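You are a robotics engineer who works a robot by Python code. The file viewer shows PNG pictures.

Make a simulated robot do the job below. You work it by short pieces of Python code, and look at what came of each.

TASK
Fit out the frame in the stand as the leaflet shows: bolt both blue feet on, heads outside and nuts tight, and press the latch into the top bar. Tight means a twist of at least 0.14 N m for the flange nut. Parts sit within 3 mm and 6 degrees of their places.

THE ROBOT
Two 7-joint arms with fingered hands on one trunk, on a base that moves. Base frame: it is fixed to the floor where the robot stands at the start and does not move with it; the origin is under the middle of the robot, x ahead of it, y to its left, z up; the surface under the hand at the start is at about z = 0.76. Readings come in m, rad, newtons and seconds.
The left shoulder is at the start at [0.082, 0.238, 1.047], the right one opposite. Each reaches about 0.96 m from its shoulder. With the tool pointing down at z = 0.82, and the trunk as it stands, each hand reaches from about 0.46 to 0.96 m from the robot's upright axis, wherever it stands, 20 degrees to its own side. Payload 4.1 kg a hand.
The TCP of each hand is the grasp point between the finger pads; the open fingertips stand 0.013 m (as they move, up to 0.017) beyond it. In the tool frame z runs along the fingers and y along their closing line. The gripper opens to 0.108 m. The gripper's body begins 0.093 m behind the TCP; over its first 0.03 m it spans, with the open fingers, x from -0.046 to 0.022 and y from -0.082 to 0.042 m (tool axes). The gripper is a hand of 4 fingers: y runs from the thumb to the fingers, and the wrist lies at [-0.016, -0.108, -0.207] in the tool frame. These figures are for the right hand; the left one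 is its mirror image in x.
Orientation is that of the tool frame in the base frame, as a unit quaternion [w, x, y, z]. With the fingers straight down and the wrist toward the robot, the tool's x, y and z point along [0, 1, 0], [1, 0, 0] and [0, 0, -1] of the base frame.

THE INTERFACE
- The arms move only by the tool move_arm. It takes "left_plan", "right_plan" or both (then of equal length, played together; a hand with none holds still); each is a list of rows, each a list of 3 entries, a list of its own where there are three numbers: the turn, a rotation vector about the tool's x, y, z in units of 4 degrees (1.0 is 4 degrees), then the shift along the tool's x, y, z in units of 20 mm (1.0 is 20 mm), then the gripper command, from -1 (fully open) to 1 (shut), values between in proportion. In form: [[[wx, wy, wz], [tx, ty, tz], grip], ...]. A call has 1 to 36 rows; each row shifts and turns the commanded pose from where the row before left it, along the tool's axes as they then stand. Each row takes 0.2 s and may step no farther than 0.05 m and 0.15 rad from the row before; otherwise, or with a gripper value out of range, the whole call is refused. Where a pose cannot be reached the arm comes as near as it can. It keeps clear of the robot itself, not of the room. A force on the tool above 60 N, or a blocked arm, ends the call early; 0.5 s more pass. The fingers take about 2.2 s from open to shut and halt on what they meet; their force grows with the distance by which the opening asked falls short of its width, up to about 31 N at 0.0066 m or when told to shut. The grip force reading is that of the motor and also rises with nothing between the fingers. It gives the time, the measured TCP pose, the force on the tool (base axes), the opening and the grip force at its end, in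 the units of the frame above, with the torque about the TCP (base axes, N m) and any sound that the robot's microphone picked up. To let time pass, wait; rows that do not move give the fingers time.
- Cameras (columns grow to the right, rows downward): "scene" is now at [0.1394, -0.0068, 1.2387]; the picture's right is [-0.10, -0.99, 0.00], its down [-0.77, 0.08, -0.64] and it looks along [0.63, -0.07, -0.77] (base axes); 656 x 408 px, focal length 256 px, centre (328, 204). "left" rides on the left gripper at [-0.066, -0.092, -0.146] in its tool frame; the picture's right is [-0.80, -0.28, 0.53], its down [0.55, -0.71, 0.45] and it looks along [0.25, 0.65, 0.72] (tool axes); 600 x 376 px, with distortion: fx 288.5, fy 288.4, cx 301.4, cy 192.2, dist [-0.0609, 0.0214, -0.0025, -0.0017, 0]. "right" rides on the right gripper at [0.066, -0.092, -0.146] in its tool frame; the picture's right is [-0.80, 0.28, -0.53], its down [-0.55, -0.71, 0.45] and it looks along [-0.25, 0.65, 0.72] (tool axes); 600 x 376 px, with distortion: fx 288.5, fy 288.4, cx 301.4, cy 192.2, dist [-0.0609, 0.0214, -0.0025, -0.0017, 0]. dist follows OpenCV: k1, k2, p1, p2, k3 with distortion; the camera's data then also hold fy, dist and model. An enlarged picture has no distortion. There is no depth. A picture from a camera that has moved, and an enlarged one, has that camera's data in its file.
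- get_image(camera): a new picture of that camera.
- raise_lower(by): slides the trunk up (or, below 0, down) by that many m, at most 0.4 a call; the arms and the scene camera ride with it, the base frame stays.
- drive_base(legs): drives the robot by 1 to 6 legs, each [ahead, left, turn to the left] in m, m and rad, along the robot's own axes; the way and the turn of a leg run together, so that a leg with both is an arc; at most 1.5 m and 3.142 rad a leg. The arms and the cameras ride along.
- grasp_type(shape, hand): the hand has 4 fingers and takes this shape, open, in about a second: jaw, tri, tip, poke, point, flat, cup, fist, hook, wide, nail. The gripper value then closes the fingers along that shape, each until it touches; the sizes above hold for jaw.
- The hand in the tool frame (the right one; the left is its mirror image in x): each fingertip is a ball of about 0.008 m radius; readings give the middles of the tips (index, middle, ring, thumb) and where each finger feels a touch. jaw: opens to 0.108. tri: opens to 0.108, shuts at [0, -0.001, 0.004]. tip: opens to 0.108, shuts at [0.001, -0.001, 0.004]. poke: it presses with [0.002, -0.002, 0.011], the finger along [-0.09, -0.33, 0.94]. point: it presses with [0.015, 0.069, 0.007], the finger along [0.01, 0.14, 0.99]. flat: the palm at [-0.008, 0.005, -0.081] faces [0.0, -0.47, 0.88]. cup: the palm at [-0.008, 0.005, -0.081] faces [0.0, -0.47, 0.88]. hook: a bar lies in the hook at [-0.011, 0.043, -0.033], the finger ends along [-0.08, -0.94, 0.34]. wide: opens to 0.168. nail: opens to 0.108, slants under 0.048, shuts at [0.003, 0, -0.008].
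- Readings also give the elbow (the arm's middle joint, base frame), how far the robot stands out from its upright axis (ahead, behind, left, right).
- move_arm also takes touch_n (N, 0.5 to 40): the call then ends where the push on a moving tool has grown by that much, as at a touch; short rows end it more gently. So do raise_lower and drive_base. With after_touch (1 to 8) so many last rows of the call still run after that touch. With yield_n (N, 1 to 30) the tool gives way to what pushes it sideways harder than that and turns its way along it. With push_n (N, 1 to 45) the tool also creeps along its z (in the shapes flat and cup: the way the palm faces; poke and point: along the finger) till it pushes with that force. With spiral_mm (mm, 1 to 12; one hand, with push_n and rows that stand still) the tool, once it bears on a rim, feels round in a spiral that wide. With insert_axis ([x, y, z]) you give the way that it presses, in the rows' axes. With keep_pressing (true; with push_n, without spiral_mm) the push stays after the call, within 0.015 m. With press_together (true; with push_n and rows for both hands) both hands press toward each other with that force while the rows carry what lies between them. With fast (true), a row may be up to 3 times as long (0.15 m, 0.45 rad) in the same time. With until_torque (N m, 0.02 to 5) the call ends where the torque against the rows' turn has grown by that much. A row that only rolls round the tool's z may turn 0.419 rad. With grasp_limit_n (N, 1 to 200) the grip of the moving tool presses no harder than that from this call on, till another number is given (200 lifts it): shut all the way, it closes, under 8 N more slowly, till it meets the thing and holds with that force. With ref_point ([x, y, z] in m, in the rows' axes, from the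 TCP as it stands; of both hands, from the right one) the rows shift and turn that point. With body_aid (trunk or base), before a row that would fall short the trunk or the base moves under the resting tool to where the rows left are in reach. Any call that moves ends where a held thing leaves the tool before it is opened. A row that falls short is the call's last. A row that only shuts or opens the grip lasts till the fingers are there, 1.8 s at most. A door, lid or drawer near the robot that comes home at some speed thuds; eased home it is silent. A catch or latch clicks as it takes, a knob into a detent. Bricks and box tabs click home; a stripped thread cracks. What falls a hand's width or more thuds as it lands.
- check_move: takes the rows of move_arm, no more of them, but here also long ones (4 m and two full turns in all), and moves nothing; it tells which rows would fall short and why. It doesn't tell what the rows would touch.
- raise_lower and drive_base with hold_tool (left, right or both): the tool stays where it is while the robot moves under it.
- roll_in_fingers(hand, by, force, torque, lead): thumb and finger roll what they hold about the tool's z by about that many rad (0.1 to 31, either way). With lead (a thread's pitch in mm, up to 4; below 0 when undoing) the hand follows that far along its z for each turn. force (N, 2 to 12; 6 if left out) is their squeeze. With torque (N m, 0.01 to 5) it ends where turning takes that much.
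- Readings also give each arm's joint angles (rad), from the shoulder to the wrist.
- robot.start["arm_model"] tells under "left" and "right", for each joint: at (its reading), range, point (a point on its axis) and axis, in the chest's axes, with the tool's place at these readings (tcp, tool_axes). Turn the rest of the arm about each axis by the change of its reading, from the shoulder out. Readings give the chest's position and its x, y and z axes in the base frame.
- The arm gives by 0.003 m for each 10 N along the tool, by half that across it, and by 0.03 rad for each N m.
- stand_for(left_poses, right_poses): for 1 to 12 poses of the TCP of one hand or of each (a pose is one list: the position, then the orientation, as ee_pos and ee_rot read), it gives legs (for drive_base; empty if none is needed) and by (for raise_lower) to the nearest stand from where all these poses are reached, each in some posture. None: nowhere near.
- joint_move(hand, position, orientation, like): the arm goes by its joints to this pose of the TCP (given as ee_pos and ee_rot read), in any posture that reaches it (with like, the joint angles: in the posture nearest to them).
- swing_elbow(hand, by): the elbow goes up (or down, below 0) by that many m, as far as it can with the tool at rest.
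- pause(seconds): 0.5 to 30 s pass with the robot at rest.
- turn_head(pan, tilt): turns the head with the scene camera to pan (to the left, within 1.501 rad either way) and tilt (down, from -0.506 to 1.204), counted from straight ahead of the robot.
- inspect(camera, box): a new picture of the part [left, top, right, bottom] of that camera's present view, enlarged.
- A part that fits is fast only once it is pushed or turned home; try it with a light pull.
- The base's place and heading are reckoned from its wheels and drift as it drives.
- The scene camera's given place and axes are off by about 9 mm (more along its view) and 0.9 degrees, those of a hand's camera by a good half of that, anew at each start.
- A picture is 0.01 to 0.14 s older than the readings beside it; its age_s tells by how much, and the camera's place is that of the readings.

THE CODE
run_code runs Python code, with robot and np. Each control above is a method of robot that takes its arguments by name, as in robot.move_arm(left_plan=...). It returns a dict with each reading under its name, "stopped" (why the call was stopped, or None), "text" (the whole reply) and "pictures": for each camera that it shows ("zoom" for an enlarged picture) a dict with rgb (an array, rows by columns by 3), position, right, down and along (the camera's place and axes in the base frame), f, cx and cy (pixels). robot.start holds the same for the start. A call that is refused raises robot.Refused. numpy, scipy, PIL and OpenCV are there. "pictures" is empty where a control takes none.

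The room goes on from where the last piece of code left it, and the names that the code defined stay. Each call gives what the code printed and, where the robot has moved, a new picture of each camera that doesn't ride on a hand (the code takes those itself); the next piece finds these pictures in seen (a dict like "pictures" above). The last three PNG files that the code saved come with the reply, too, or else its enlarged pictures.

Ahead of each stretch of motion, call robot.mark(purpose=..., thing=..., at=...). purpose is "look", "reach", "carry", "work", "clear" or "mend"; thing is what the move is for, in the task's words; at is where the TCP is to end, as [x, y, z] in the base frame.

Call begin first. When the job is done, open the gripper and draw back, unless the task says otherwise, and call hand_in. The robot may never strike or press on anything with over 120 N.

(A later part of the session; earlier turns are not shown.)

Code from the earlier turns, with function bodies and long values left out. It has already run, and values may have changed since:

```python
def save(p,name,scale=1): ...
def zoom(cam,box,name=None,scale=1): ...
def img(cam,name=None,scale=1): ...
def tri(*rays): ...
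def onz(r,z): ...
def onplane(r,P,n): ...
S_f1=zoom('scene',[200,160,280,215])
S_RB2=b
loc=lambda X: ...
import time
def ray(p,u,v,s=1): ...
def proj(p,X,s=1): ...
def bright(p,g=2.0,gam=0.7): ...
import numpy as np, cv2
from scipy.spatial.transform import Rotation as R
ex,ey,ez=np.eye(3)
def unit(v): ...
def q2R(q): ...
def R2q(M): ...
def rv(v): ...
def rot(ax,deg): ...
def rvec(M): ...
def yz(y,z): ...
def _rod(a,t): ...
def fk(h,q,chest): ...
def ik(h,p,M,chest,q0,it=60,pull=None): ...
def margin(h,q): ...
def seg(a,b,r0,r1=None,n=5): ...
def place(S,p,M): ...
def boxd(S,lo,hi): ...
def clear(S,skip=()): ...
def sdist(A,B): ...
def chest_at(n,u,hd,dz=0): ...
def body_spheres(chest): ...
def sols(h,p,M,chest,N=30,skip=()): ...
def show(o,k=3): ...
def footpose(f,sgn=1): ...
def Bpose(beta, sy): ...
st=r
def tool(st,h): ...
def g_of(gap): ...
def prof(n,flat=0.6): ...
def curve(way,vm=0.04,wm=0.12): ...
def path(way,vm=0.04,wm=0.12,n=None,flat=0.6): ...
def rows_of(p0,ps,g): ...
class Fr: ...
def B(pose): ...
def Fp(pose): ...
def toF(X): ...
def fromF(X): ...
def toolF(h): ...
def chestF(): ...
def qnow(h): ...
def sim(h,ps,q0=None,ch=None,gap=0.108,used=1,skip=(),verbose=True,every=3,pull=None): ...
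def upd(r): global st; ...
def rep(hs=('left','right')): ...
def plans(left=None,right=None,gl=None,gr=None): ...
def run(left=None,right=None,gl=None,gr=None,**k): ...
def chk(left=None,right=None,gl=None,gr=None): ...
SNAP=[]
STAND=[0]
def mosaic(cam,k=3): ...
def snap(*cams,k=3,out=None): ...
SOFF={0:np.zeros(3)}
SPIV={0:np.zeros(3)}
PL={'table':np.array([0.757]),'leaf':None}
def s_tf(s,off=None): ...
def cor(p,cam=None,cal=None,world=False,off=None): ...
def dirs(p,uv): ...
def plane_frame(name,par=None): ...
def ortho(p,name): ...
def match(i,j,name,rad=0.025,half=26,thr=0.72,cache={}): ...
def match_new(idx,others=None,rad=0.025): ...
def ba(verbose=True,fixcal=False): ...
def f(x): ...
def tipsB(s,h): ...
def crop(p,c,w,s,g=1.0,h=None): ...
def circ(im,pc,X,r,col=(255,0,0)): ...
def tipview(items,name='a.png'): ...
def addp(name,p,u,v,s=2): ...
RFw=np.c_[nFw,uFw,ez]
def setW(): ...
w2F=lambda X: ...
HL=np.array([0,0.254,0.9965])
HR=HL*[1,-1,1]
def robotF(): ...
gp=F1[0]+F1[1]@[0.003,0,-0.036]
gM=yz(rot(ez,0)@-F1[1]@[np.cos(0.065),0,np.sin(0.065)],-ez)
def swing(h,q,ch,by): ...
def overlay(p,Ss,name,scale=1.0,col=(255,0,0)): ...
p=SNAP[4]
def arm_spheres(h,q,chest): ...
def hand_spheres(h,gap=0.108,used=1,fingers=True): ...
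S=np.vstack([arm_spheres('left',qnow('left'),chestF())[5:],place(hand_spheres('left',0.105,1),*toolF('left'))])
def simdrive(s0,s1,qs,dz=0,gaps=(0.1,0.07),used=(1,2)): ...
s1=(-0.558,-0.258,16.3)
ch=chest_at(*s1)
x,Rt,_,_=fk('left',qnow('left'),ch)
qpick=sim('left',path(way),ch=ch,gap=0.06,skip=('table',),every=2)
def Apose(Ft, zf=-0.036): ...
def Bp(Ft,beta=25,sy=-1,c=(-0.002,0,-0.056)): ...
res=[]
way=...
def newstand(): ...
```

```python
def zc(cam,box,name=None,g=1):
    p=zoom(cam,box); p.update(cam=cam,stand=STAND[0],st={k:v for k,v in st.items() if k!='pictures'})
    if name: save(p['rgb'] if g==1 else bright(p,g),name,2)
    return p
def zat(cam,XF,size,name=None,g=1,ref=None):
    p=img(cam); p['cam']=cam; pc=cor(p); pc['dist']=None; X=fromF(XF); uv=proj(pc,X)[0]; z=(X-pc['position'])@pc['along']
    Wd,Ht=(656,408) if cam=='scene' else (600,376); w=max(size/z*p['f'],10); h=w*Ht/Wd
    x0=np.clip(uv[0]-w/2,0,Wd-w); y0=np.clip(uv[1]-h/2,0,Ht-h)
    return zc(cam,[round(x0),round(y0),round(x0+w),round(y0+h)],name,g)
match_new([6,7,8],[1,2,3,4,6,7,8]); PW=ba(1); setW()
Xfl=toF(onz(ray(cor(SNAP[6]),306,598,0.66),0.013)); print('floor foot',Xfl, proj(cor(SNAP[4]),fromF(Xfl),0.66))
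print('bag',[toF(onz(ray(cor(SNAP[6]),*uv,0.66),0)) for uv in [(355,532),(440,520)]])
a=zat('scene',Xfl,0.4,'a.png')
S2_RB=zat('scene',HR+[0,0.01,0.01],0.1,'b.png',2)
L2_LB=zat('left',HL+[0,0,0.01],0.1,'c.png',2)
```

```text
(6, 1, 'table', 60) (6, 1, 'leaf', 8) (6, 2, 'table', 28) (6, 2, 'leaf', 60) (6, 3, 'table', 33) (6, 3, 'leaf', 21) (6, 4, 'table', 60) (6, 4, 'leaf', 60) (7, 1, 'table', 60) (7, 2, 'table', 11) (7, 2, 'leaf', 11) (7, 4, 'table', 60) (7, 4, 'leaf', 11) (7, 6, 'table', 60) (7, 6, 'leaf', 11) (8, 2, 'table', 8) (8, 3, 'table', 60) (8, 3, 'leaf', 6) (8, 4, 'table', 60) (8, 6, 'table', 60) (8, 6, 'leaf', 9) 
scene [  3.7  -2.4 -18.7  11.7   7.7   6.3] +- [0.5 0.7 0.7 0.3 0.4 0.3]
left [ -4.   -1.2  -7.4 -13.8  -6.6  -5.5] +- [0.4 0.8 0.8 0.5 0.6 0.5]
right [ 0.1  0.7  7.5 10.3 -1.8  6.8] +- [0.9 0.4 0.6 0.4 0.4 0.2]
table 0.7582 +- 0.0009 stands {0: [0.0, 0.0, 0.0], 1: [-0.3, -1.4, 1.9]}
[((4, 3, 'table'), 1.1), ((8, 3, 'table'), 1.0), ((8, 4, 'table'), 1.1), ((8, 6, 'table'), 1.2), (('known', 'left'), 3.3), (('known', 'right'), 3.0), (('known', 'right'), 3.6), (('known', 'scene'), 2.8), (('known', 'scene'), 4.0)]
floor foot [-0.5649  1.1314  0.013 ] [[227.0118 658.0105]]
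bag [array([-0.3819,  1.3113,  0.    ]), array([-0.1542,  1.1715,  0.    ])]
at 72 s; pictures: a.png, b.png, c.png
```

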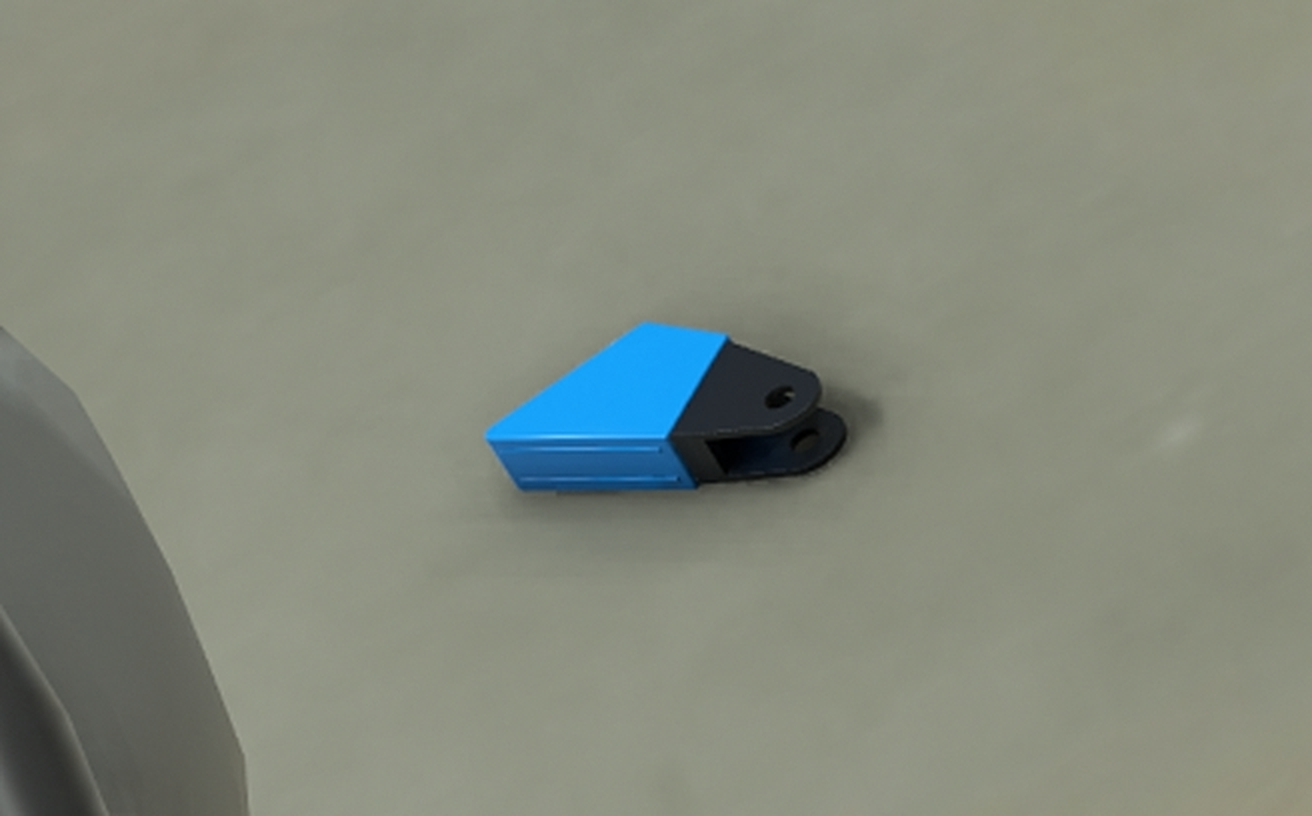

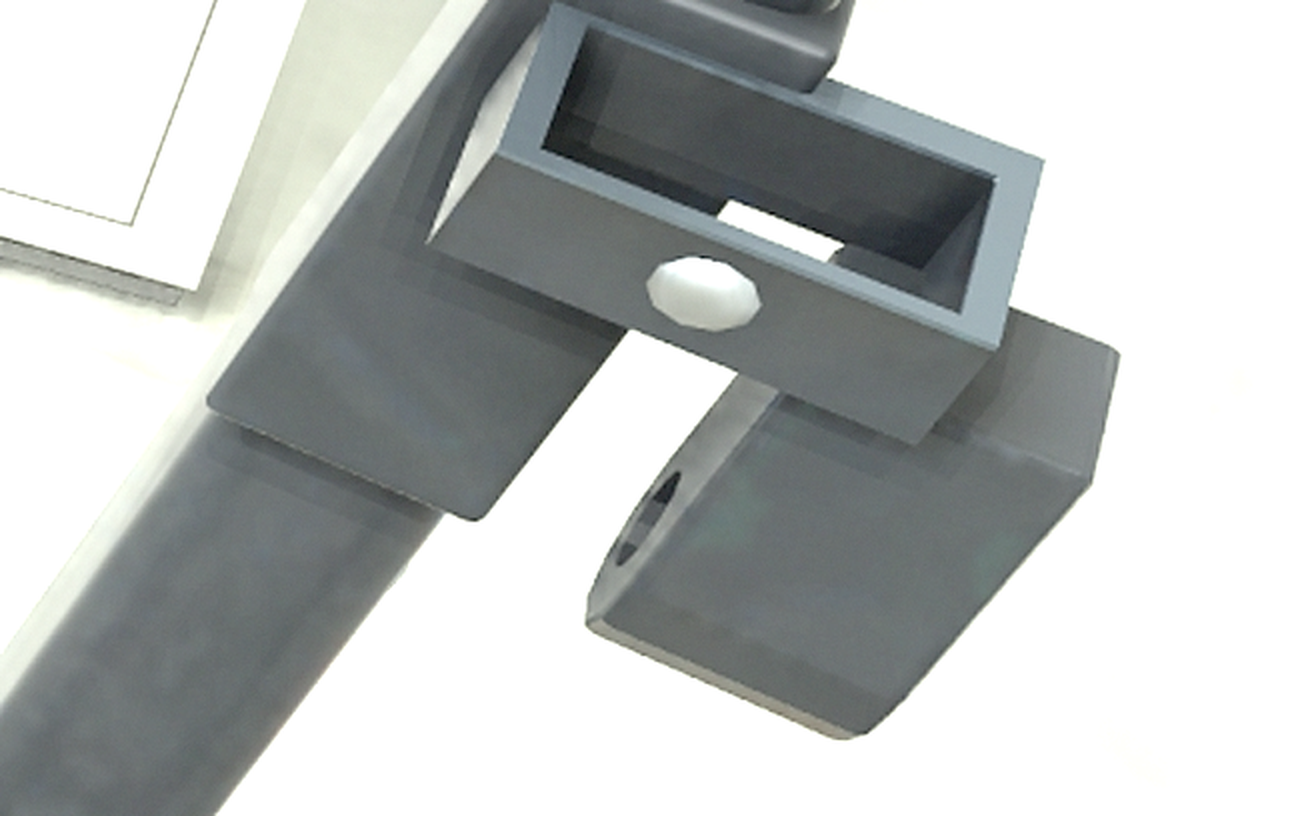

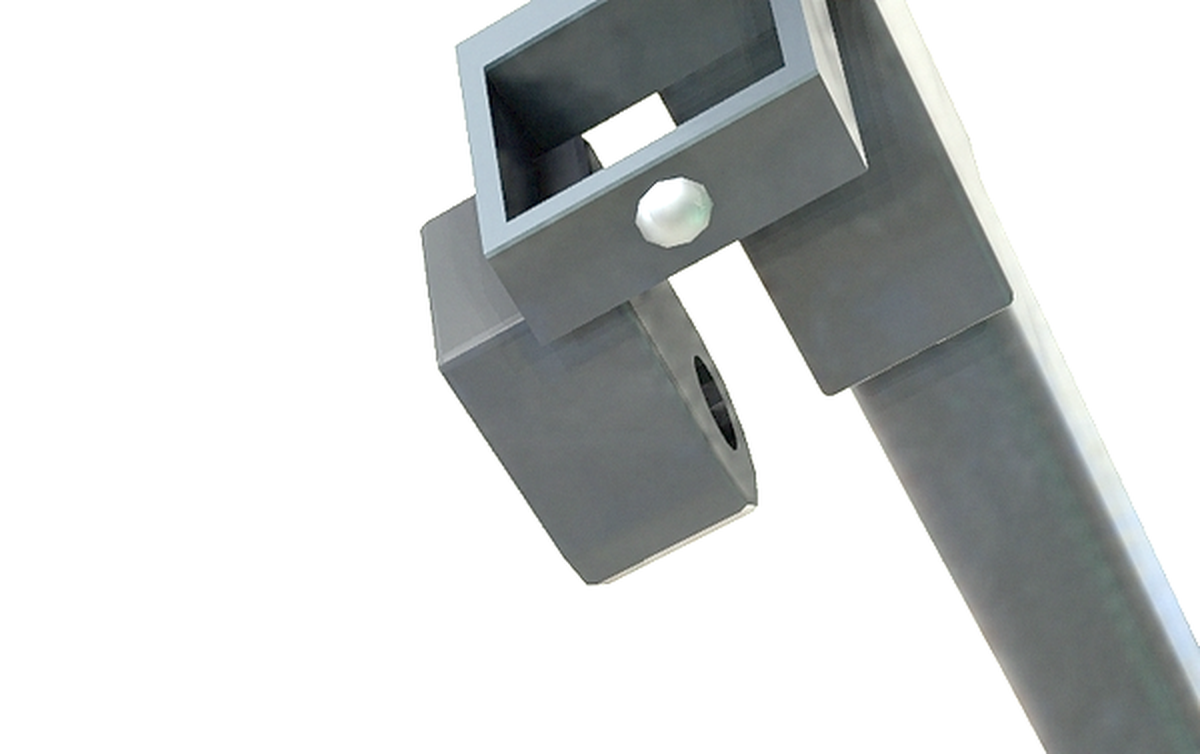

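```python
addp('R_fi',S2_RB,499,153); addp('R_fo',S2_RB,999,348); addp('R_bo',S2_RB,1044,160)
addp('R_fi',S_RB2,386,370); addp('R_fo',S_RB2,796,419); addp('R_bo',S_RB2,769,140)
addp('L_fi',L2_LB,817,74); addp('L_fo',L2_LB,486,256); addp('L_bo',L2_LB,456,46)
PW=ba(1); setW()
for k in PW: print(k,w2F(PW[k]),end='; ')
def foot_from(p,uvs,zt):
    f=np.array([onz(ray(cor(p,world=True),*uv,2),zt) for uv in uvs]); a_=unit(f[1]-f[2])@RFw
    return (w2F(f[0])-[0,0,0.013],np.c_[np.cross(ez,a_),ez,a_])
F1=foot_from(S_f1,[(487,492),(540,360),(765,172)],PL['table'][0]+0.026); print(F1)
gp,gM=Apose(F1)
p0=toolF('left')
for w1,t1 in [([-0.06,0.15,0.95],12),([-0.04,0.13,0.94],15),([-0.05,0.12,0.96],10)]:
    way=[p0,(w1,rot(ey,-t1)@yz([1,0.55,0],-ez)),([0.09,0.095,0.87],rot(ey,-18)@yz([1,1.1,0],-ez)),(gp+[0,0,0.045],gM)]
    ps=path(way); q=sim('left',ps,gap=0.08,verbose=False); print(q)
```

```text
scene [  3.7  -2.6 -18.7  11.4   7.8   6.4] +- [0.5 0.7 0.7 0.3 0.4 0.3]
left [ -3.6  -1.   -7.  -13.2  -6.5  -6. ] +- [0.4 0.8 0.7 0.5 0.5 0.5]
right [ 0.2  0.7  7.5 10.2 -1.6  6.9] +- [0.9 0.4 0.6 0.4 0.4 0.2]
table 0.7583 +- 0.0009 stands {0: [0.0, 0.0, 0.0], 1: [-0.3, -1.3, 1.8]}
[((2, 1, 'table'), 1.1), ((4, 3, 'table'), 1.1), ((8, 3, 'table'), 1.1), ((8, 4, 'table'), 1.1), ((8, 6, 'table'), 1.3), (('L_bo', 'left', 1), 1.1), (('L_fi', 'left', 1), 1.3), (('L_fo', 'left', 1), 1.1), (('known', 'left'), 2.9), (('known', 'right'), 3.0), (('known', 'right'), 3.6), (('known', 'scene'), 2.7), (('known', 'scene'), 3.9)]
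L_bo [0.0184 0.2538 1.028 ]; L_fi [-0.0096  0.2258  1.0274]; L_fo [-0.0097  0.2539  1.0278]; riv_fl [0.1235 0.5053 0.7663]; riv_br [0.1798 0.2998 0.7665]; riv_fr [0.1234 0.2999 0.7661]; latchdot [0.1515 0.4888 0.7944]; nut1 [0.1511 0.3172 0.7855]; f1hole [0.1449 0.1411 0.7843]; R_fi [-0.0113 -0.2269  1.0284]; R_fo [-0.0113 -0.2548  1.0287]; R_bo [ 0.0172 -0.2547  1.0286]; (array([0.1449, 0.1412, 0.7713]), array([[-0.3676,  0.    , -0.93  ],
       [-0.93  ,  0.    ,  0.3676],
       [ 0.    ,  1.    , -0.    ]]))
left rows 16 min margin 0.10 arm (0.098, 'brL') hand (0.04, 'brL') err 0.0001
[ 1.2243  0.4058 -0.9298  1.1238  0.5275 -1.7389  1.5905]
left rows 16 min margin 0.09 arm (0.099, 'brL') hand (0.044, 'brL') err 0.0001
[ 1.2208  0.4015 -0.9199  1.1215  0.5176 -1.7412  1.5846]
left rows 17 min margin 0.10 arm (0.095, 'brL') hand (0.046, 'table') err 0.0000
[ 1.2372  0.421  -0.9653  1.1319  0.563  -1.73    1.6117]
at 72 s; pictures: none, as the robot has not moved
```

```python
way=[p0,([-0.05,0.135,0.95],rot(ey,-12)@yz([1,0.55,0],-ez)),([0.09,0.095,0.87],rot(ey,-18)@yz([1,1.1,0],-ez)),(gp+[0,0,0.04],gM)]
ps=path(way,vm=0.035); chk(left=ps,gl=g_of(0.062))
robot.mark(purpose='reach',thing='blue foot',at=fromF(gp).tolist())
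run(left=ps,gl=g_of(0.062)); rep(['left']); print(gp,st['left_fingertips'])
snap('left'); a=zat('scene',gp+[0,0,0.02],0.22,'a.png')
```

```text
every row is in reach
left fingertips at the last pose, as now bent (base frame): [[0.652, 0.208, 0.809], [0.602, 0.165, 0.862], [0.586, 0.174, 0.872], [0.565, 0.121, 0.81]]
t 78.8 stopped: None []
left F [0.1766 0.1254 0.811 ] y [0.427 0.904 0.003] z [-0.002  0.004 -1.   ] gap 0.0634 gf 0.1 force(F) [ 0.5 -0.5 -0.2] tq [ 0.   -0.01  0.02] q [ 1.22  0.42 -0.93  1.17  0.53 -1.76  1.61] elbow [-0.2   0.15  0.95]
[0.1773 0.1251 0.7713] [[0.0004, 0.0392, 0.0031], [0.0087, -0.0039, -0.0511], [0.0264, -0.0066, -0.0602], [0.0041, -0.0393, 0.0028]]
snap 9 left
at 79 s; pictures: scene, snap_left.png, a.png
```

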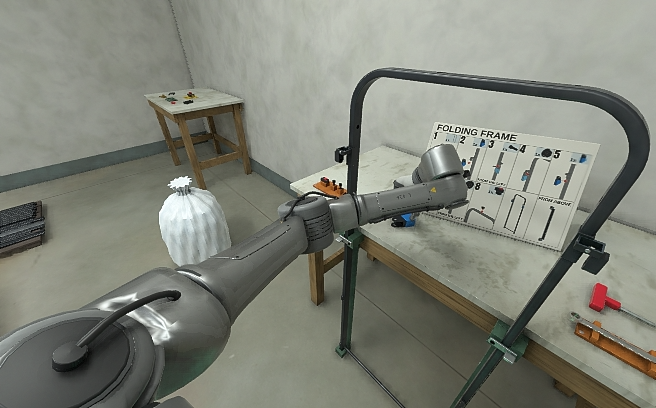

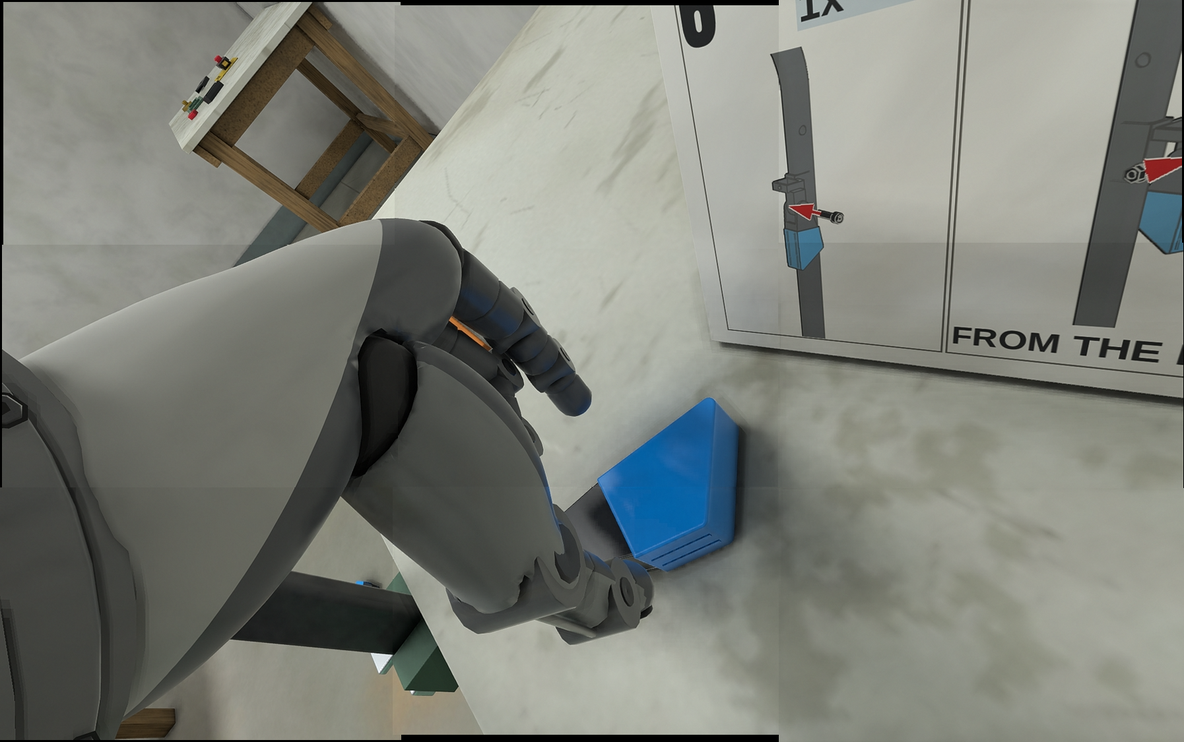

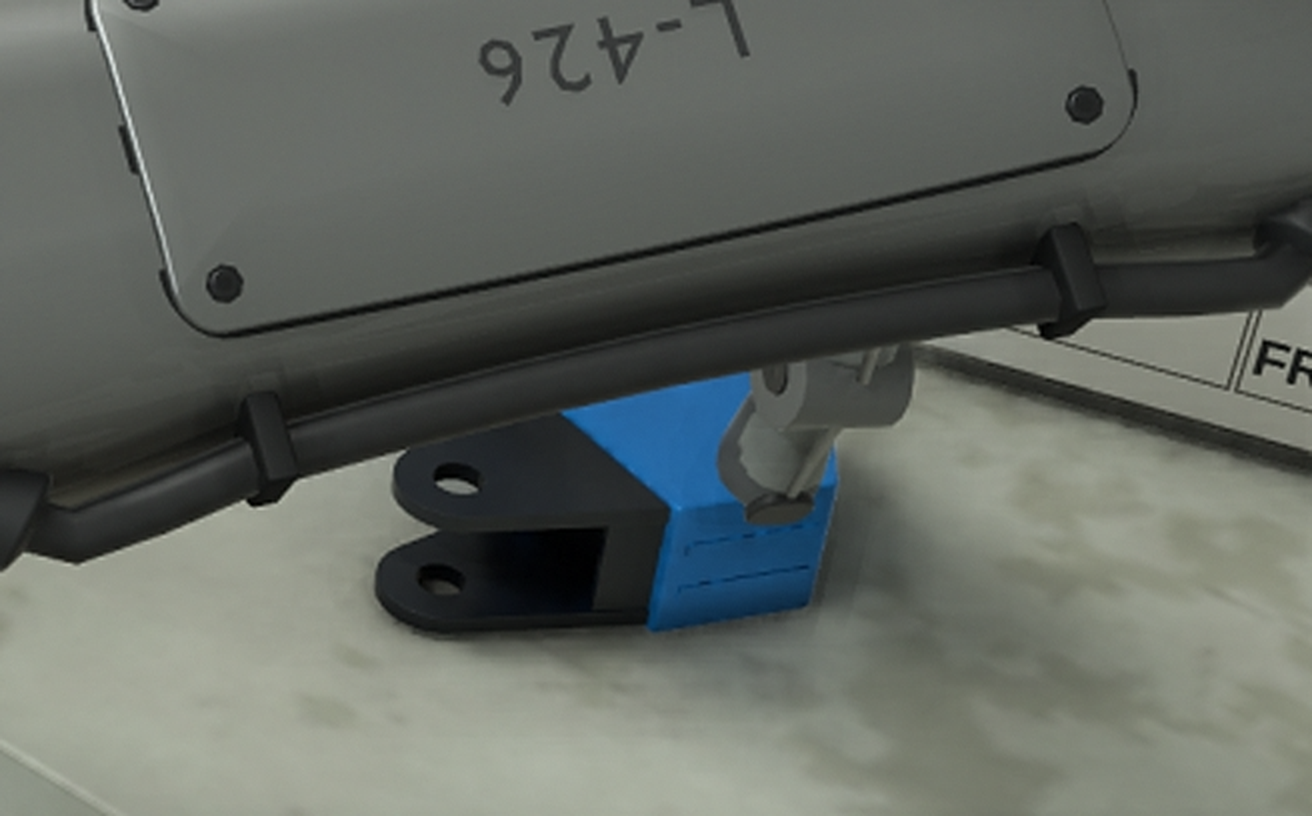

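```python
def ringpts(c,r,u,a0=0,a1=360,n=25):
    t=np.radians(np.linspace(a0,a1,n)); return np.c_[c[0]+r*np.cos(t),np.full(n,u),c[1]+r*np.sin(t)]
CAPO=np.array([[-15,-27.3],[-15,-83.4],[24.4,-57.7],[20.7,-29],[-15,-27.3]])/1000
def foot_wire():
    L=[]
    for u in (-0.013,0.013): L.append(np.c_[CAPO[:,0],np.full(5,u),CAPO[:,1]])
    for c in CAPO[:4]: L.append(np.array([[c[0],-0.013,c[1]],[c[0],0.013,c[1]]]))
    for u in (-0.012,0.012):
        L.append(ringpts((0,0),0.0043,u)); L.append(np.vstack([[[0.0195,u,-0.029]],ringpts((0,0),0.0105,u,18,172),[[-0.014,u,-0.0273]]]))
    return L
def bracket_wire(sg=1):
    L=[]
    for z in (0.031,0.022): L.append(np.array([[-0.011,-0.028,z],[-0.011,0,z],[0.017,0,z],[0.017,-0.028,z],[-0.011,-0.028,z]]))
    for u in (-0.0075,0.0075):
        L.append(ringpts((0,0),0.0043,u)); L.append(np.vstack([[[-0.01,u,0.025]],ringpts((0,0),0.01,u,180,360),[[0.01,u,0.025],[-0.01,u,0.025]]]))
    L.append(np.array([[0.013,-0.031,0.035],[0.013,-0.031,-0.015],[0.013,-0.0135,-0.015],[0.013,-0.0135,0.035]]))
    return [l*[1,sg,1] for l in L]
def draw(p,items,name,s=2,g=1):
    im=cv2.resize(p['rgb'] if g==1 else bright(p,g),None,fx=s,fy=s,interpolation=cv2.INTER_CUBIC); pc=cor(p)
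    for wire,pose,col in items:
        for l in wire:
            uv=proj(pc,fromF(l@pose[1].T+pose[0]),s)-0.5
            cv2.polylines(im,[np.round(uv*16).astype(np.int32)],False,col,1,cv2.LINE_AA,4)
    if name: save(im,name)
    return im
b=zat('left',F1[0]+F1[1]@[0,0,-0.04],0.16)
draw(b,[(foot_wire(),F1,(255,255,0))],'b.png'); draw(a,[(foot_wire(),F1,(255,255,0))],'a.png')
```

```text
at 79 s; pictures: b.png, a.png
```

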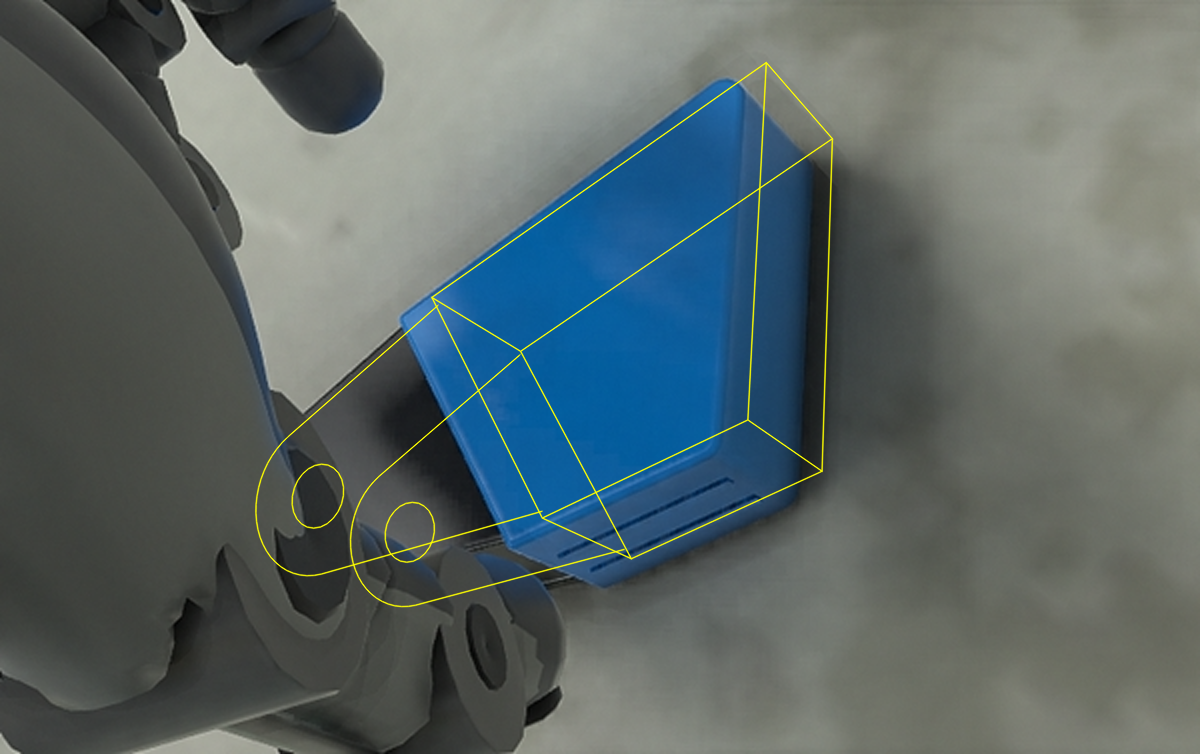

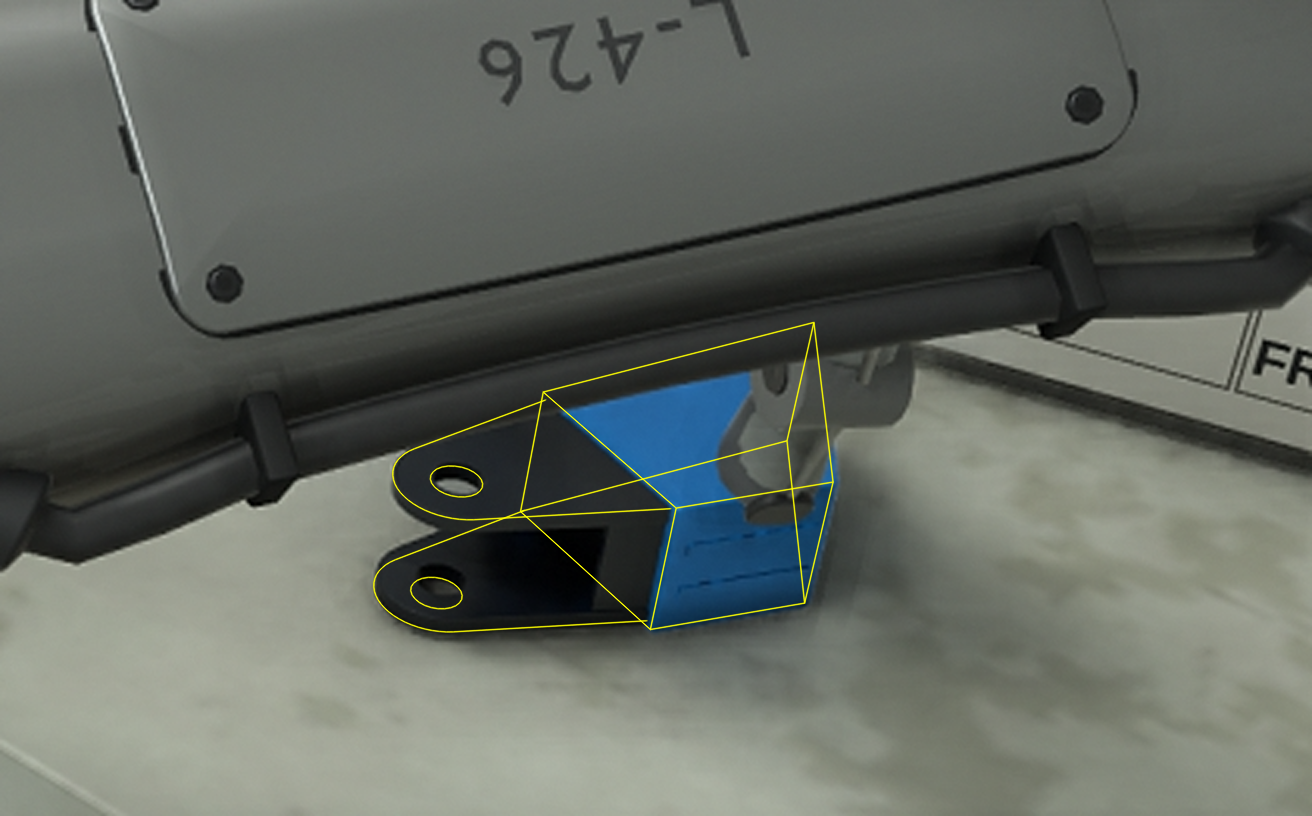

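```python
match_new([9],[1,2,4,6,7,9])
PW=ba(1); setW()
for k in PW: print(k,w2F(PW[k]),end='; ')
F1=foot_from(S_f1,[(487,492),(540,360),(765,172)],PL['table'][0]+0.026); print(F1)
draw(b,[(foot_wire(),F1,(255,255,0))],'b.png')
```

```text
(9, 1, 'table', 31) (9, 1, 'leaf', 6) (9, 2, 'table', 6) (9, 2, 'leaf', 18) (9, 4, 'table', 46) (9, 4, 'leaf', 17) (9, 6, 'table', 37) (9, 6, 'leaf', 17) (9, 7, 'table', 37) (9, 7, 'leaf', 17) 
scene [  4.2  -3.  -20.3  11.5   8.7   6.6] +- [0.3 0.5 0.5 0.2 0.3 0.2]
left [ -1.5  -2.  -10.2 -13.   -7.6  -5.8] +- [0.3 0.4 0.6 0.3 0.3 0.3]
right [ 1.7  2.   4.8 10.3 -1.2  7.1] +- [0.6 0.4 0.5 0.3 0.4 0.2]
table 0.7610 +- 0.0008 stands {0: [0.0, 0.0, 0.0], 1: [0.1, -0.7, 1.3]}
[((2, 1, 'table'), 1.6), ((4, 3, 'table'), 1.2), ((5, 3, 'table'), 1.0), ((7, 1, 'table'), 1.1), ((8, 3, 'table'), 1.0), ((8, 4, 'table'), 1.3), ((8, 6, 'table'), 1.4), ((9, 1, 'table'), 1.1), ((9, 7, 'table'), 1.9), (('known', 'left'), 1.6), (('known', 'right'), 3.1), (('known', 'right'), 3.1), (('known', 'right'), 2.7), (('known', 'scene'), 2.5), (('known', 'scene'), 3.5)]
L_bo [0.0169 0.2506 1.0306]; L_fi [-0.011   0.2228  1.03  ]; L_fo [-0.0111  0.2508  1.0304]; riv_fl [0.1221 0.5015 0.7695]; riv_br [0.1779 0.2966 0.7699]; riv_fr [0.1218 0.2967 0.7696]; latchdot [0.15   0.485  0.7974]; nut1 [0.1494 0.3139 0.7889]; f1hole [0.143  0.1387 0.7878]; R_fi [-0.0119 -0.2278  1.03  ]; R_fo [-0.012  -0.2558  1.0303]; R_bo [ 0.0166 -0.2557  1.0301]; (array([0.1435, 0.1392, 0.774 ]), array([[-0.368 ,  0.    , -0.9298],
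       [-0.9298,  0.    ,  0.368 ],
       [ 0.    ,  1.    ,  0.    ]]))
at 79 s; pictures: b.png
```

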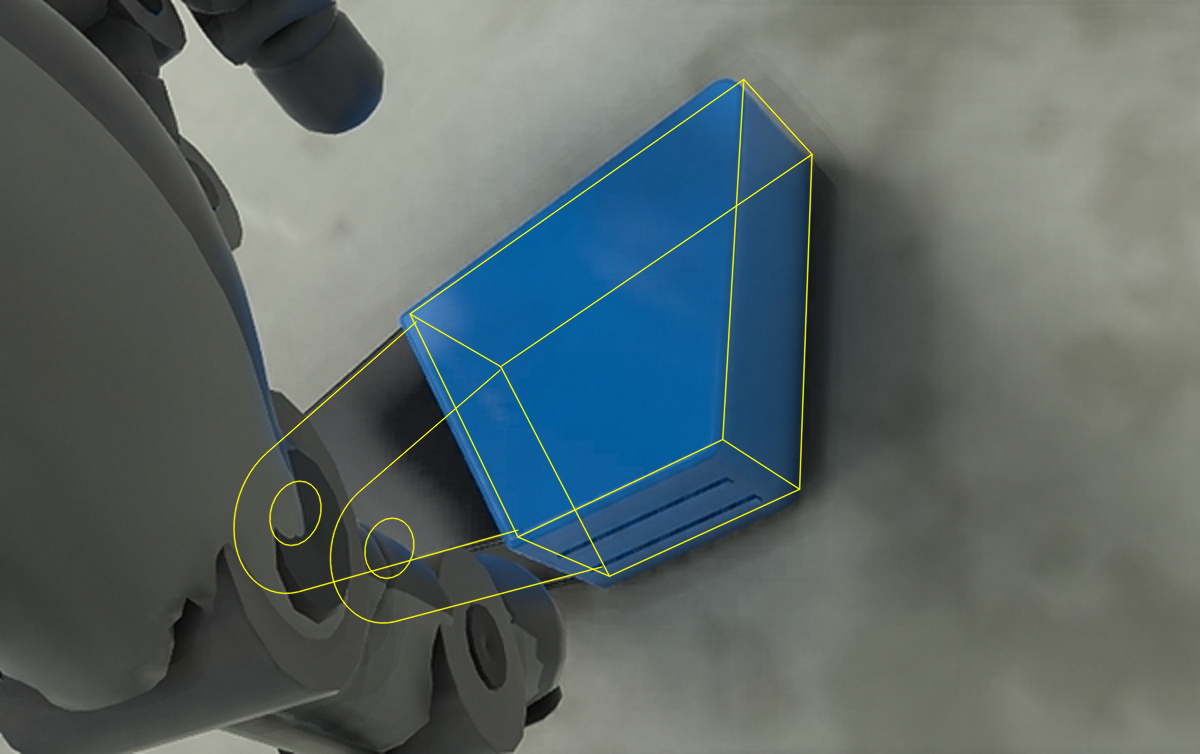

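```python
def Apose(Ft,zf=-0.037):
    return Ft[0]+Ft[1]@[0.003,0.003,zf], Ft[1]@yz([-np.cos(0.02),0,-np.sin(0.02)],-ey)
gp,gM=Apose(F1); gp=gp+[-0.001,0,0]
ps=path([toolF('left'),(gp,gM)],vm=0.012); n=len(ps)
run(left=ps+[ps[-1]],gl=list(np.linspace(g_of(0.062),g_of(0.05),n))+[1.0],grasp_limit_n=18); rep(['left']); print(st['text'])
b=zat('left',F1[0]+F1[1]@[0,0,-0.04],0.16); draw(b,[(foot_wire(),F1,(255,255,0))],'b.png')
```

```text
t 81.8 stopped: None [('left_touch', [[-0.0007, 0.0182, 0.0038], None, None, [0.0007, -0.02, 0.0035]])]
left F [0.1748 0.1215 0.777 ] y [ 0.387  0.922 -0.004] z [-0.    -0.004 -1.   ] gap 0.0323 gf 18.1 force(F) [0.2 0.2 0.2] tq [ 0.01  0.01 -0.01] q [ 1.18  0.39 -0.94  1.13  0.5  -1.74  1.66] elbow [-0.2   0.14  0.93]
t: 81.8
left_ee_pos: [0.6087, 0.1599, 0.777]
left_ee_rot: [0.0, 0.334, 0.943, -0.002]
left_force: [0.2, 0.1, 0.2]
left_torque: [0.01, 0.01, -0.01]
left_finger_gap: 0.0323
left_grip_force: 18.1
left_shape: tip
left_fingertips: [[0.0004, 0.0225, 0.0045], [0.0088, -0.0035, -0.0613], [0.0272, -0.0062, -0.0695], [0.0023, -0.0258, 0.0031]]
left_touch: [[-0.0007, 0.0182, 0.0038], -, -, [0.0007, -0.02, 0.0035]]
left_joint angles: [1.178, 0.387, -0.939, 1.131, 0.497, -1.74, 1.658]
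left_elbow: [0.2493, 0.2796, 0.9306]
right_ee_pos: [0.298, -0.3778, 0.9774]
right_ee_rot: [0.001, 0.741, 0.671, 0.001]
right_force: [-0.3, 1.2, 0.0]
right_torque: [-0.01, -0.03, -0.03]
right_finger_gap: 0.0702
right_grip_force: 0.1
right_shape: tri
right_fingertips: [[0.0085, 0.0427, 0.0043], [-0.0088, 0.0441, 0.0031], [-0.0279, -0.0071, -0.0596], [-0.0054, -0.0436, 0.0033]]
right_joint angles: [1.302, 1.84, -1.014, 2.103, -1.63, 1.171, -2.344]
right_elbow: [-0.0685, -0.5974, 1.1748]
left joints allow a turn about the tool's z of: [2.269, -0.524]
trunk travel left (down, up): [-0.55, 0.39]
robot x, y, heading: [-0.2038, -0.0035, 0.001]
stands out: [0.857, 0.289, 0.362, 0.68]
chest position: [-0.198, -0.003, 1.0404]
chest axes: [[1.0, 0.0016, -0.0041], [-0.0016, 1.0, 0.0015], [0.0041, -0.0015, 1.0]]
head pan, tilt: [0.548, 0.602]
at 82 s; pictures: scene, b.png
```

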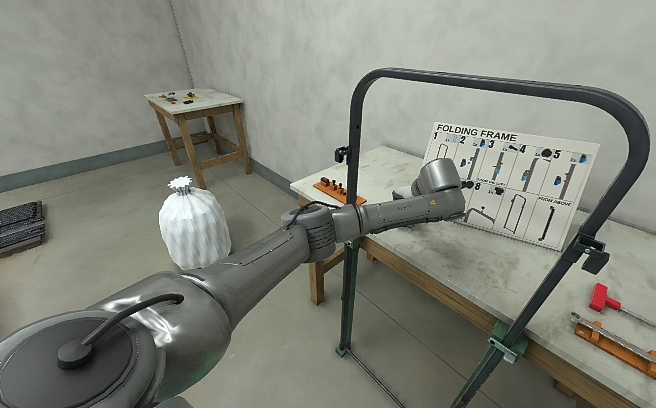

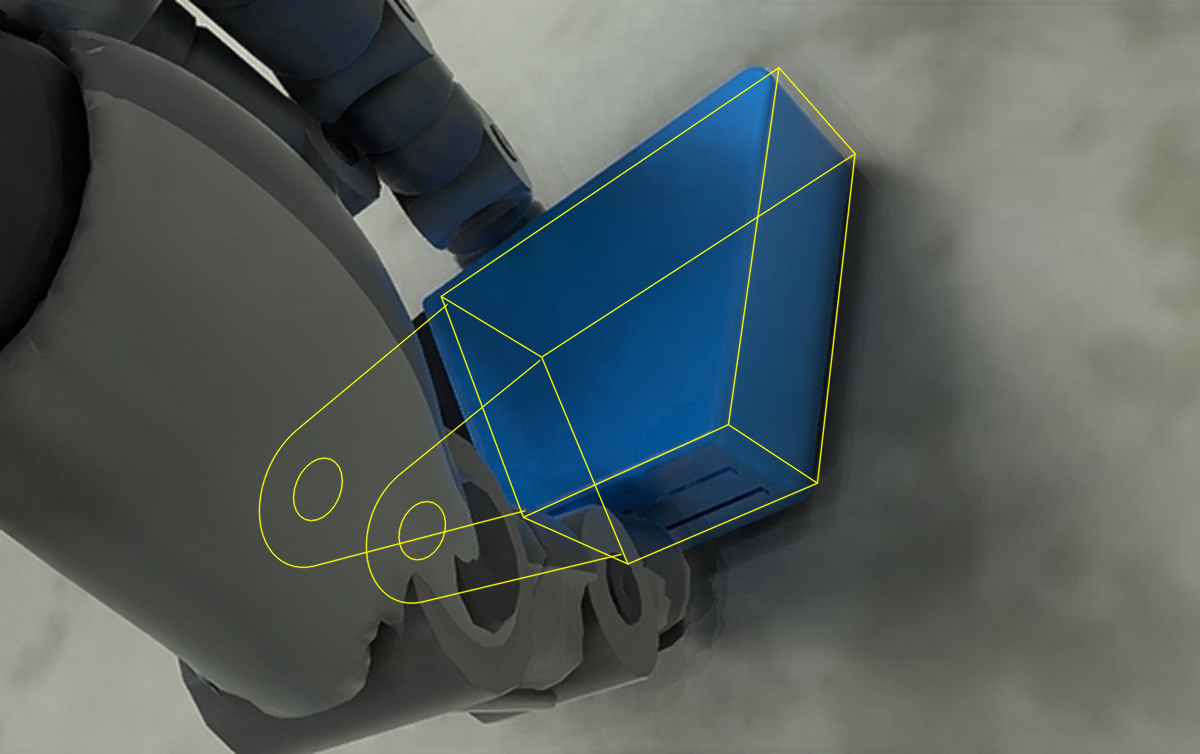

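```python
def quick(h,q,ch,way):
    m=9;e_=0
    for p_,M_ in path(way,vm=0.049,wm=0.14):
        q,e=ik(h,p_,M_,ch,q,it=8); m=min(m,margin(h,q)); e_=max(e_,e)
    return q,round(float(m-20*max(0,e_-0.0005)),2)
s1=robotF(); ch1=chestF()
def body(s,pose): Rb=rot(ez,s[2]); return np.array([s[0],s[1],0])+Rb@np.array(pose[0]),Rb@pose[1]
res=[]
s2=(-0.66,0.42,0); ch2=chest_at(*s2)
for psi in (-40,-20,0):
  for tau in (0,25,50):
    for rho in (0,-25):
      for pos in ([0.6,0,0.92],[0.6,0.0,1.02]):
        Fb=(pos,rot(ez,psi)@rot(ex,rho)@rot(ey,-tau)@np.c_[ey,ez,ex])
        A=Apose(body(s1,Fb)); Ft=body(s2,Fb)
        qa,ma=quick('left',qnow('left'),ch1,[toolF('left'),(gp+[-0.015,-0.01,0.05],gM),A])
        qb,mb=quick('right',qnow('right'),ch2,[fk('right',qnow('right'),ch2)[:2],Bp(Ft)])
        qm,mm=quick('right',qb,ch2,[Bp(Ft),Bp((HL+[-0.06,0,-0.01],np.eye(3))),Bp((HL,np.eye(3)))])
        res.append((psi,tau,rho,pos[2],ma,mb,mm,qa.round(1),qb.round(1),qm.round(1)))
res.sort(key=lambda r:-min(r[4:7]))
for r_ in res[:8]: print(r_)
```

```text
(-40, 50, -25, 1.02, 0.03, 0.03, -0.16, array([ 1.6,  1.2, -1.7,  2. ,  0.3,  0.5,  0.4]), array([ 1.4,  0.6, -1.1,  2.3, -2.6,  2. ,  0.5]), array([ 2. ,  0.1, -2.5,  1.7, -2.2,  2. ,  1.5]))
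(-40, 50, -25, 0.92, 0.06, 0.03, -0.17, array([ 1.1,  1. , -1.3,  1.8, -0.2,  0.6,  0.7]), array([ 1.4,  0.6, -1.3,  2.3, -2.8,  1.9,  0.6]), array([ 2. ,  0.1, -2.5,  1.7, -2.2,  2. ,  1.5]))
(-20, 0, 0, 0.92, 0.05, 0.25, -0.17, array([ 1.2,  0.6, -0.6,  1.8,  1.8, -1.6, -0.6]), array([ 1.2,  0.9, -1. ,  2.3, -2.3,  1.1,  0.9]), array([ 2. ,  0.1, -2.5,  1.7, -2.2,  2. ,  1.5]))
(-20, 0, 0, 1.02, 0.03, 0.29, -0.17, array([ 1.3,  0.6, -0.5,  1.7,  1.9, -1.8, -0.5]), array([ 1.5,  1. , -1. ,  2.2, -2. ,  1.1,  0.9]), array([ 2. ,  0.1, -2.5,  1.7, -2.2,  2. ,  1.5]))
(-20, 0, -25, 0.92, 0.06, 0.36, -0.18, array([ 1. ,  0.7, -0.5,  1.7,  2.1, -1.4, -0.8]), array([ 1.4,  0.8, -1. ,  2.1, -2. ,  1.5,  0.7]), array([ 2. ,  0.1, -2.5,  1.7, -2.2,  2. ,  1.5]))
(-20, 0, -25, 1.02, 0.03, 0.41, -0.18, array([ 1.1,  0.6, -0.3,  1.7,  2. , -1.6, -0.6]), array([ 1.6,  0.8, -1. ,  2. , -1.7,  1.5,  0.7]), array([ 2. ,  0.1, -2.5,  1.7, -2.2,  2. ,  1.5]))
(0, 0, 0, 0.92, 0.05, 0.41, -0.18, array([ 1.2,  0.6, -0.6,  2. ,  1.6, -1.5, -0.2]), array([ 1.2,  1.1, -1.1,  2.1, -1.7,  0.6,  0.2]), array([ 2. ,  0.1, -2.5,  1.7, -2.2,  2. ,  1.5]))
(0, 0, 0, 1.02, 0.03, 0.42, -0.18, array([ 1.3,  0.6, -0.5,  1.9,  1.7, -1.6, -0.1]), array([ 1.4,  1.2, -1.1,  2.1, -1.5,  0.7,  0.1]), array([ 2. ,  0.1, -2.5,  1.7, -2.2,  2. ,  1.5]))
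at 82 s; pictures: none, as the robot has not moved
```

```python
for s in [(-0.66,0.42,0),(-0.64,0.55,-15),(-0.7,0.4,-20),(-0.66,0.3,0)]:
    for sy,beta,c in ((-1,25,(-0.002,0,-0.056)),(1,40,(0,0,-0.057))):
        print(s,sy); show(sols('right',*Bp((HL,np.eye(3)),beta,sy,c),chest_at(*s),N=24),2)
rs=np.random.RandomState(1); res=[]
B2=lambda Ft:Bp(Ft,40,1,(0,0,-0.057))
s2=(-0.66,0.33,0); ch2=chest_at(*s2)
t0=time.time()
while time.time()-t0<70:
    Rf=R.random(random_state=rs).as_matrix(); pos=np.array([rs.uniform(0.52,0.62),rs.uniform(-0.1,0.1),rs.uniform(0.88,1.05)])
    A=Apose((pos,Rf)); Bq=B2((pos,Rf)); ja=A[1]@[0,0.607,0.795]; jb=Bq[1]@[0,0.607,0.795]
    if ja[1]>-0.2 or jb[1]<0.1 or ja[0]<-0.1 or jb[0]<0.1: continue
    A=Apose(body(s1,(pos,Rf))); Ft=body(s2,(pos,Rf))
    qa,ma=quick('left',qnow('left'),ch1,[(gp+[-0.015,-0.01,0.05],gM),A])
    if ma<0: continue
    qb,mb=quick('right',qnow('right'),ch2,[fk('right',qnow('right'),ch2)[:2],B2(Ft)])
    if mb<0: continue
    qm,mm=quick('right',qb,ch2,[B2(Ft),B2((HL+[-0.06,0,-0.01],np.eye(3))),B2((HL,np.eye(3)))])
    res.append((ma,mb,mm,round(margin('left',qa),2),pos.round(2),Rf[:,0].round(2),Rf[:,2].round(2),qa.round(1),qb.round(1),qm.round(1),round(np.linalg.norm(rvec(A[1].T@gM)),1)))
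res.sort(key=lambda r:-min(r[:3]))
print(len(res))
for r_ in res[:10]: print(r_)
```

```text
(-0.66, 0.42, 0) -1
   [ 0.29 -0.02 -0.39  2.06  1.66  1.1  -0.41] m 0.38 (0.131, 'clL') body 0.09 elbow [-0.45  0.21  0.68]
   [ 0.24 -0.15 -0.3   2.06  1.59  0.95 -0.41] m 0.26 (0.131, 'clL') body 0.05 elbow [-0.47  0.25  0.68]
(-0.66, 0.42, 0) 1
   [ 0.79  1.06 -1.18  1.72 -1.86 -0.87  1.03] m 0.79 (0.102, 'clL') body 0.35 elbow [-0.35 -0.11  0.93]
   [ 0.61  0.99 -0.88  1.73 -2.07 -0.68  1.14] m 0.78 (0.106, 'clL') body 0.34 elbow [-0.38 -0.1   0.88]
(-0.64, 0.55, -15) -1
   [ 0.57  0.41 -0.71  2.02  2.05  1.41 -0.19] m 0.49 (0.131, 'clL') body 0.24 elbow [-0.43  0.13  0.76]
   [ 0.4   0.17 -0.47  2.03  1.93  1.09 -0.33] m 0.49 (0.131, 'clL') body 0.15 elbow [-0.47  0.22  0.7 ]
(-0.64, 0.55, -15) 1
   [ 0.44  0.6  -0.61  1.71  0.15  0.51 -1.34] m 0.80 (0.106, 'clL') body 0.26 elbow [-0.5   0.07  0.76]
   [ 1.16  0.99 -1.6   1.5  -1.92 -1.1   1.37] m 0.91 (0.106, 'clL') body 0.35 elbow [-0.4  -0.01  1.  ]
(-0.7, 0.4, -20) -1
   [ 0.85  0.01 -0.91  1.58  1.96  1.53 -0.11] m 0.42 (0.131, 'clL') body 0.19 elbow [-0.41  0.11  0.8 ]
   [ 0.65 -0.16 -0.69  1.59  1.72  1.25 -0.19] m 0.25 (0.131, 'clL') body 0.12 elbow [-0.46  0.17  0.75]
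(-0.7, 0.4, -20) 1
   [ 1.16  0.54 -1.41  1.28 -1.96 -0.86  1.28] m 0.90 (0.106, 'clL') body 0.31 elbow [-0.4  -0.07  0.93]
   [ 0.85  0.46 -1.08  1.67  1.13  0.5  -2.24] m 0.76 (0.106, 'clL') body 0.28 elbow [-0.45 -0.05  0.83]
(-0.66, 0.3, 0) -1
   [ 0.42 -0.14 -0.59  1.85  1.49  1.32 -0.35] m 0.26 (0.131, 'clL') body 0.08 elbow [-0.42  0.14  0.71]
   [ 0.39 -0.18 -0.56  1.85  1.46  1.26 -0.35] m 0.22 (0.131, 'clL') body 0.07 elbow [-0.43  0.16  0.7 ]
(-0.66, 0.3, 0) 1
   [ 0.62  0.68 -0.83  1.71 -2.03 -0.51  0.86] m 0.80 (0.091, 'clL') body 0.29 elbow [-0.35 -0.14  0.81]
   [ 0.65  0.7  -0.9   1.7  -1.96 -0.56  0.82] m 0.81 (0.089, 'clL') body 0.30 elbow [-0.34 -0.14  0.82]
92
(0.02, 0.41, 0.32, np.float64(0.02), array([ 0.53, -0.01,  0.93]), array([ 0.84,  0.13, -0.52]), array([-0.03,  0.98,  0.2 ]), array([ 1.1,  0.4, -1.7,  1.2, -2. , -2. ,  1.8]), array([ 1.2,  1.2, -1.2,  2.1, -1.4,  0.8,  0.5]), array([ 0.2,  0. , -0.2,  1.7, -1. ,  0.5, -0.7]), np.float64(2.7))
(0.02, 0.41, 0.44, np.float64(0.02), array([0.58, 0.07, 1.  ]), array([ 0.82,  0.21, -0.53]), array([-0.01,  0.94,  0.35]), array([ 1.4,  0.6, -1.9,  1.4, -1.8, -2. ,  2. ]), array([ 1.4,  1.1, -1.2,  1.9, -1.2,  0.7,  0.5]), array([ 0.2,  0. , -0.2,  1.7, -1. ,  0.5, -0.8]), np.float64(2.8))
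(0.02, 0.39, 0.35, np.float64(0.05), array([ 0.52, -0.03,  0.92]), array([ 0.85,  0.27, -0.45]), array([-0.05,  0.89,  0.44]), array([ 1.3,  0.4, -2. ,  1.2, -1.8, -2. ,  1.7]), array([ 1. ,  1.3, -1.2,  2.1, -1. ,  0.4, -0.1]), array([ 0.2,  0.1, -0.3,  1.8, -0.7,  0.3, -0.9]), np.float64(2.9))
(0.16, 0.11, -2.74, np.float64(0.87), array([ 0.55, -0.08,  0.95]), array([-0.67,  0.08, -0.73]), array([ 0.5 , -0.68, -0.54]), array([ 0.9,  0.6, -1.2,  1.6,  0.7,  1.1,  1.4]), array([ 1.6,  0.8, -1.1,  1.6, -1.5,  1.6, -2.9]), array([ 2.2, -0.2, -2.5,  2. , -2.8,  2. , -1.8]), np.float64(2.8))
(0.16, 0.17, -2.74, np.float64(0.4), array([ 0.56, -0.01,  0.94]), array([-0.71,  0.15, -0.69]), array([ 0.43, -0.68, -0.59]), array([ 0.4,  0.1,  0. ,  1.6,  2.5, -1.2, -0.2]), array([ 1.7,  0.6, -1.1,  1.5, -1.5,  1.6, -2.8]), array([ 2.2, -0.2, -2.5,  2. , -2.8,  2. , -1.8]), np.float64(2.8))
(0.16, 0.08, -2.74, np.float64(0.72), array([0.56, 0.04, 0.99]), array([-0.52,  0.04, -0.86]), array([ 0.74, -0.49, -0.47]), array([ 0.8,  0.9, -1.1,  1.8,  0.6,  1.1,  1.4]), array([ 1.8,  0.6, -1.1,  1.6, -1.6,  1.5, -2.9]), array([ 2.2, -0.2, -2.5,  2. , -2.8,  2. , -1.8]), np.float64(2.7))
(0.16, 0.19, -2.78, np.float64(0.37), array([0.55, 0.06, 1.  ]), array([-0.51,  0.18, -0.84]), array([ 0.71, -0.46, -0.53]), array([ 0.5,  0.4,  0. ,  1.8,  2.5, -1.1, -0.3]), array([ 1.8,  0.6, -1. ,  1.7, -1.6,  1.4, -2.8]), array([ 2.2, -0.2, -2.5,  2. , -2.8,  2. , -1.8]), np.float64(2.7))
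(0.16, 0.01, -2.78, np.float64(0.82), array([0.55, 0.1 , 0.91]), array([-0.39, -0.21, -0.9 ]), array([ 0.89, -0.35, -0.3 ]), array([ 0.4,  0.5, -0.6,  1.6,  0.1,  1.2,  1.5]), array([ 1.9,  0.5, -1.5,  1.7, -1.6,  1.2, -3. ]), array([ 2.2, -0.2, -2.5,  2. , -2.8,  2. , -1.8]), np.float64(2.7))
(0.15, 0.02, -5.35, np.float64(0.18), array([0.54, 0.08, 0.95]), array([ 0.25,  0.15, -0.96]), array([0.74, 0.61, 0.29]), array([ 0.8,  1.1, -1.2,  2. , -2.1, -1. ,  2.8]), array([ 2. ,  1. , -1.8,  2.2, -2.6,  0. , -3. ]), array([ 1.7,  1.3, -1.4,  2.4, -2.8,  0.9, -3. ]), np.float64(2.4))
(0.06, 0.02, -5.58, np.float64(0.06), array([ 0.62, -0.1 ,  0.93]), array([ 0.4 , -0.1 , -0.91]), array([0.8 , 0.52, 0.3 ]), array([ 1.2,  0.5, -1.5,  1.3, -2. , -1.3,  2.9]), array([ 2.3,  1.2, -2.3,  2.2, -2.8, -0. , -3. ]), array([ 1.5,  1.4, -1.2,  2.4, -2.8,  0.9, -3. ]), np.float64(2.7))
at 82 s; pictures: none, as the robot has not moved
```

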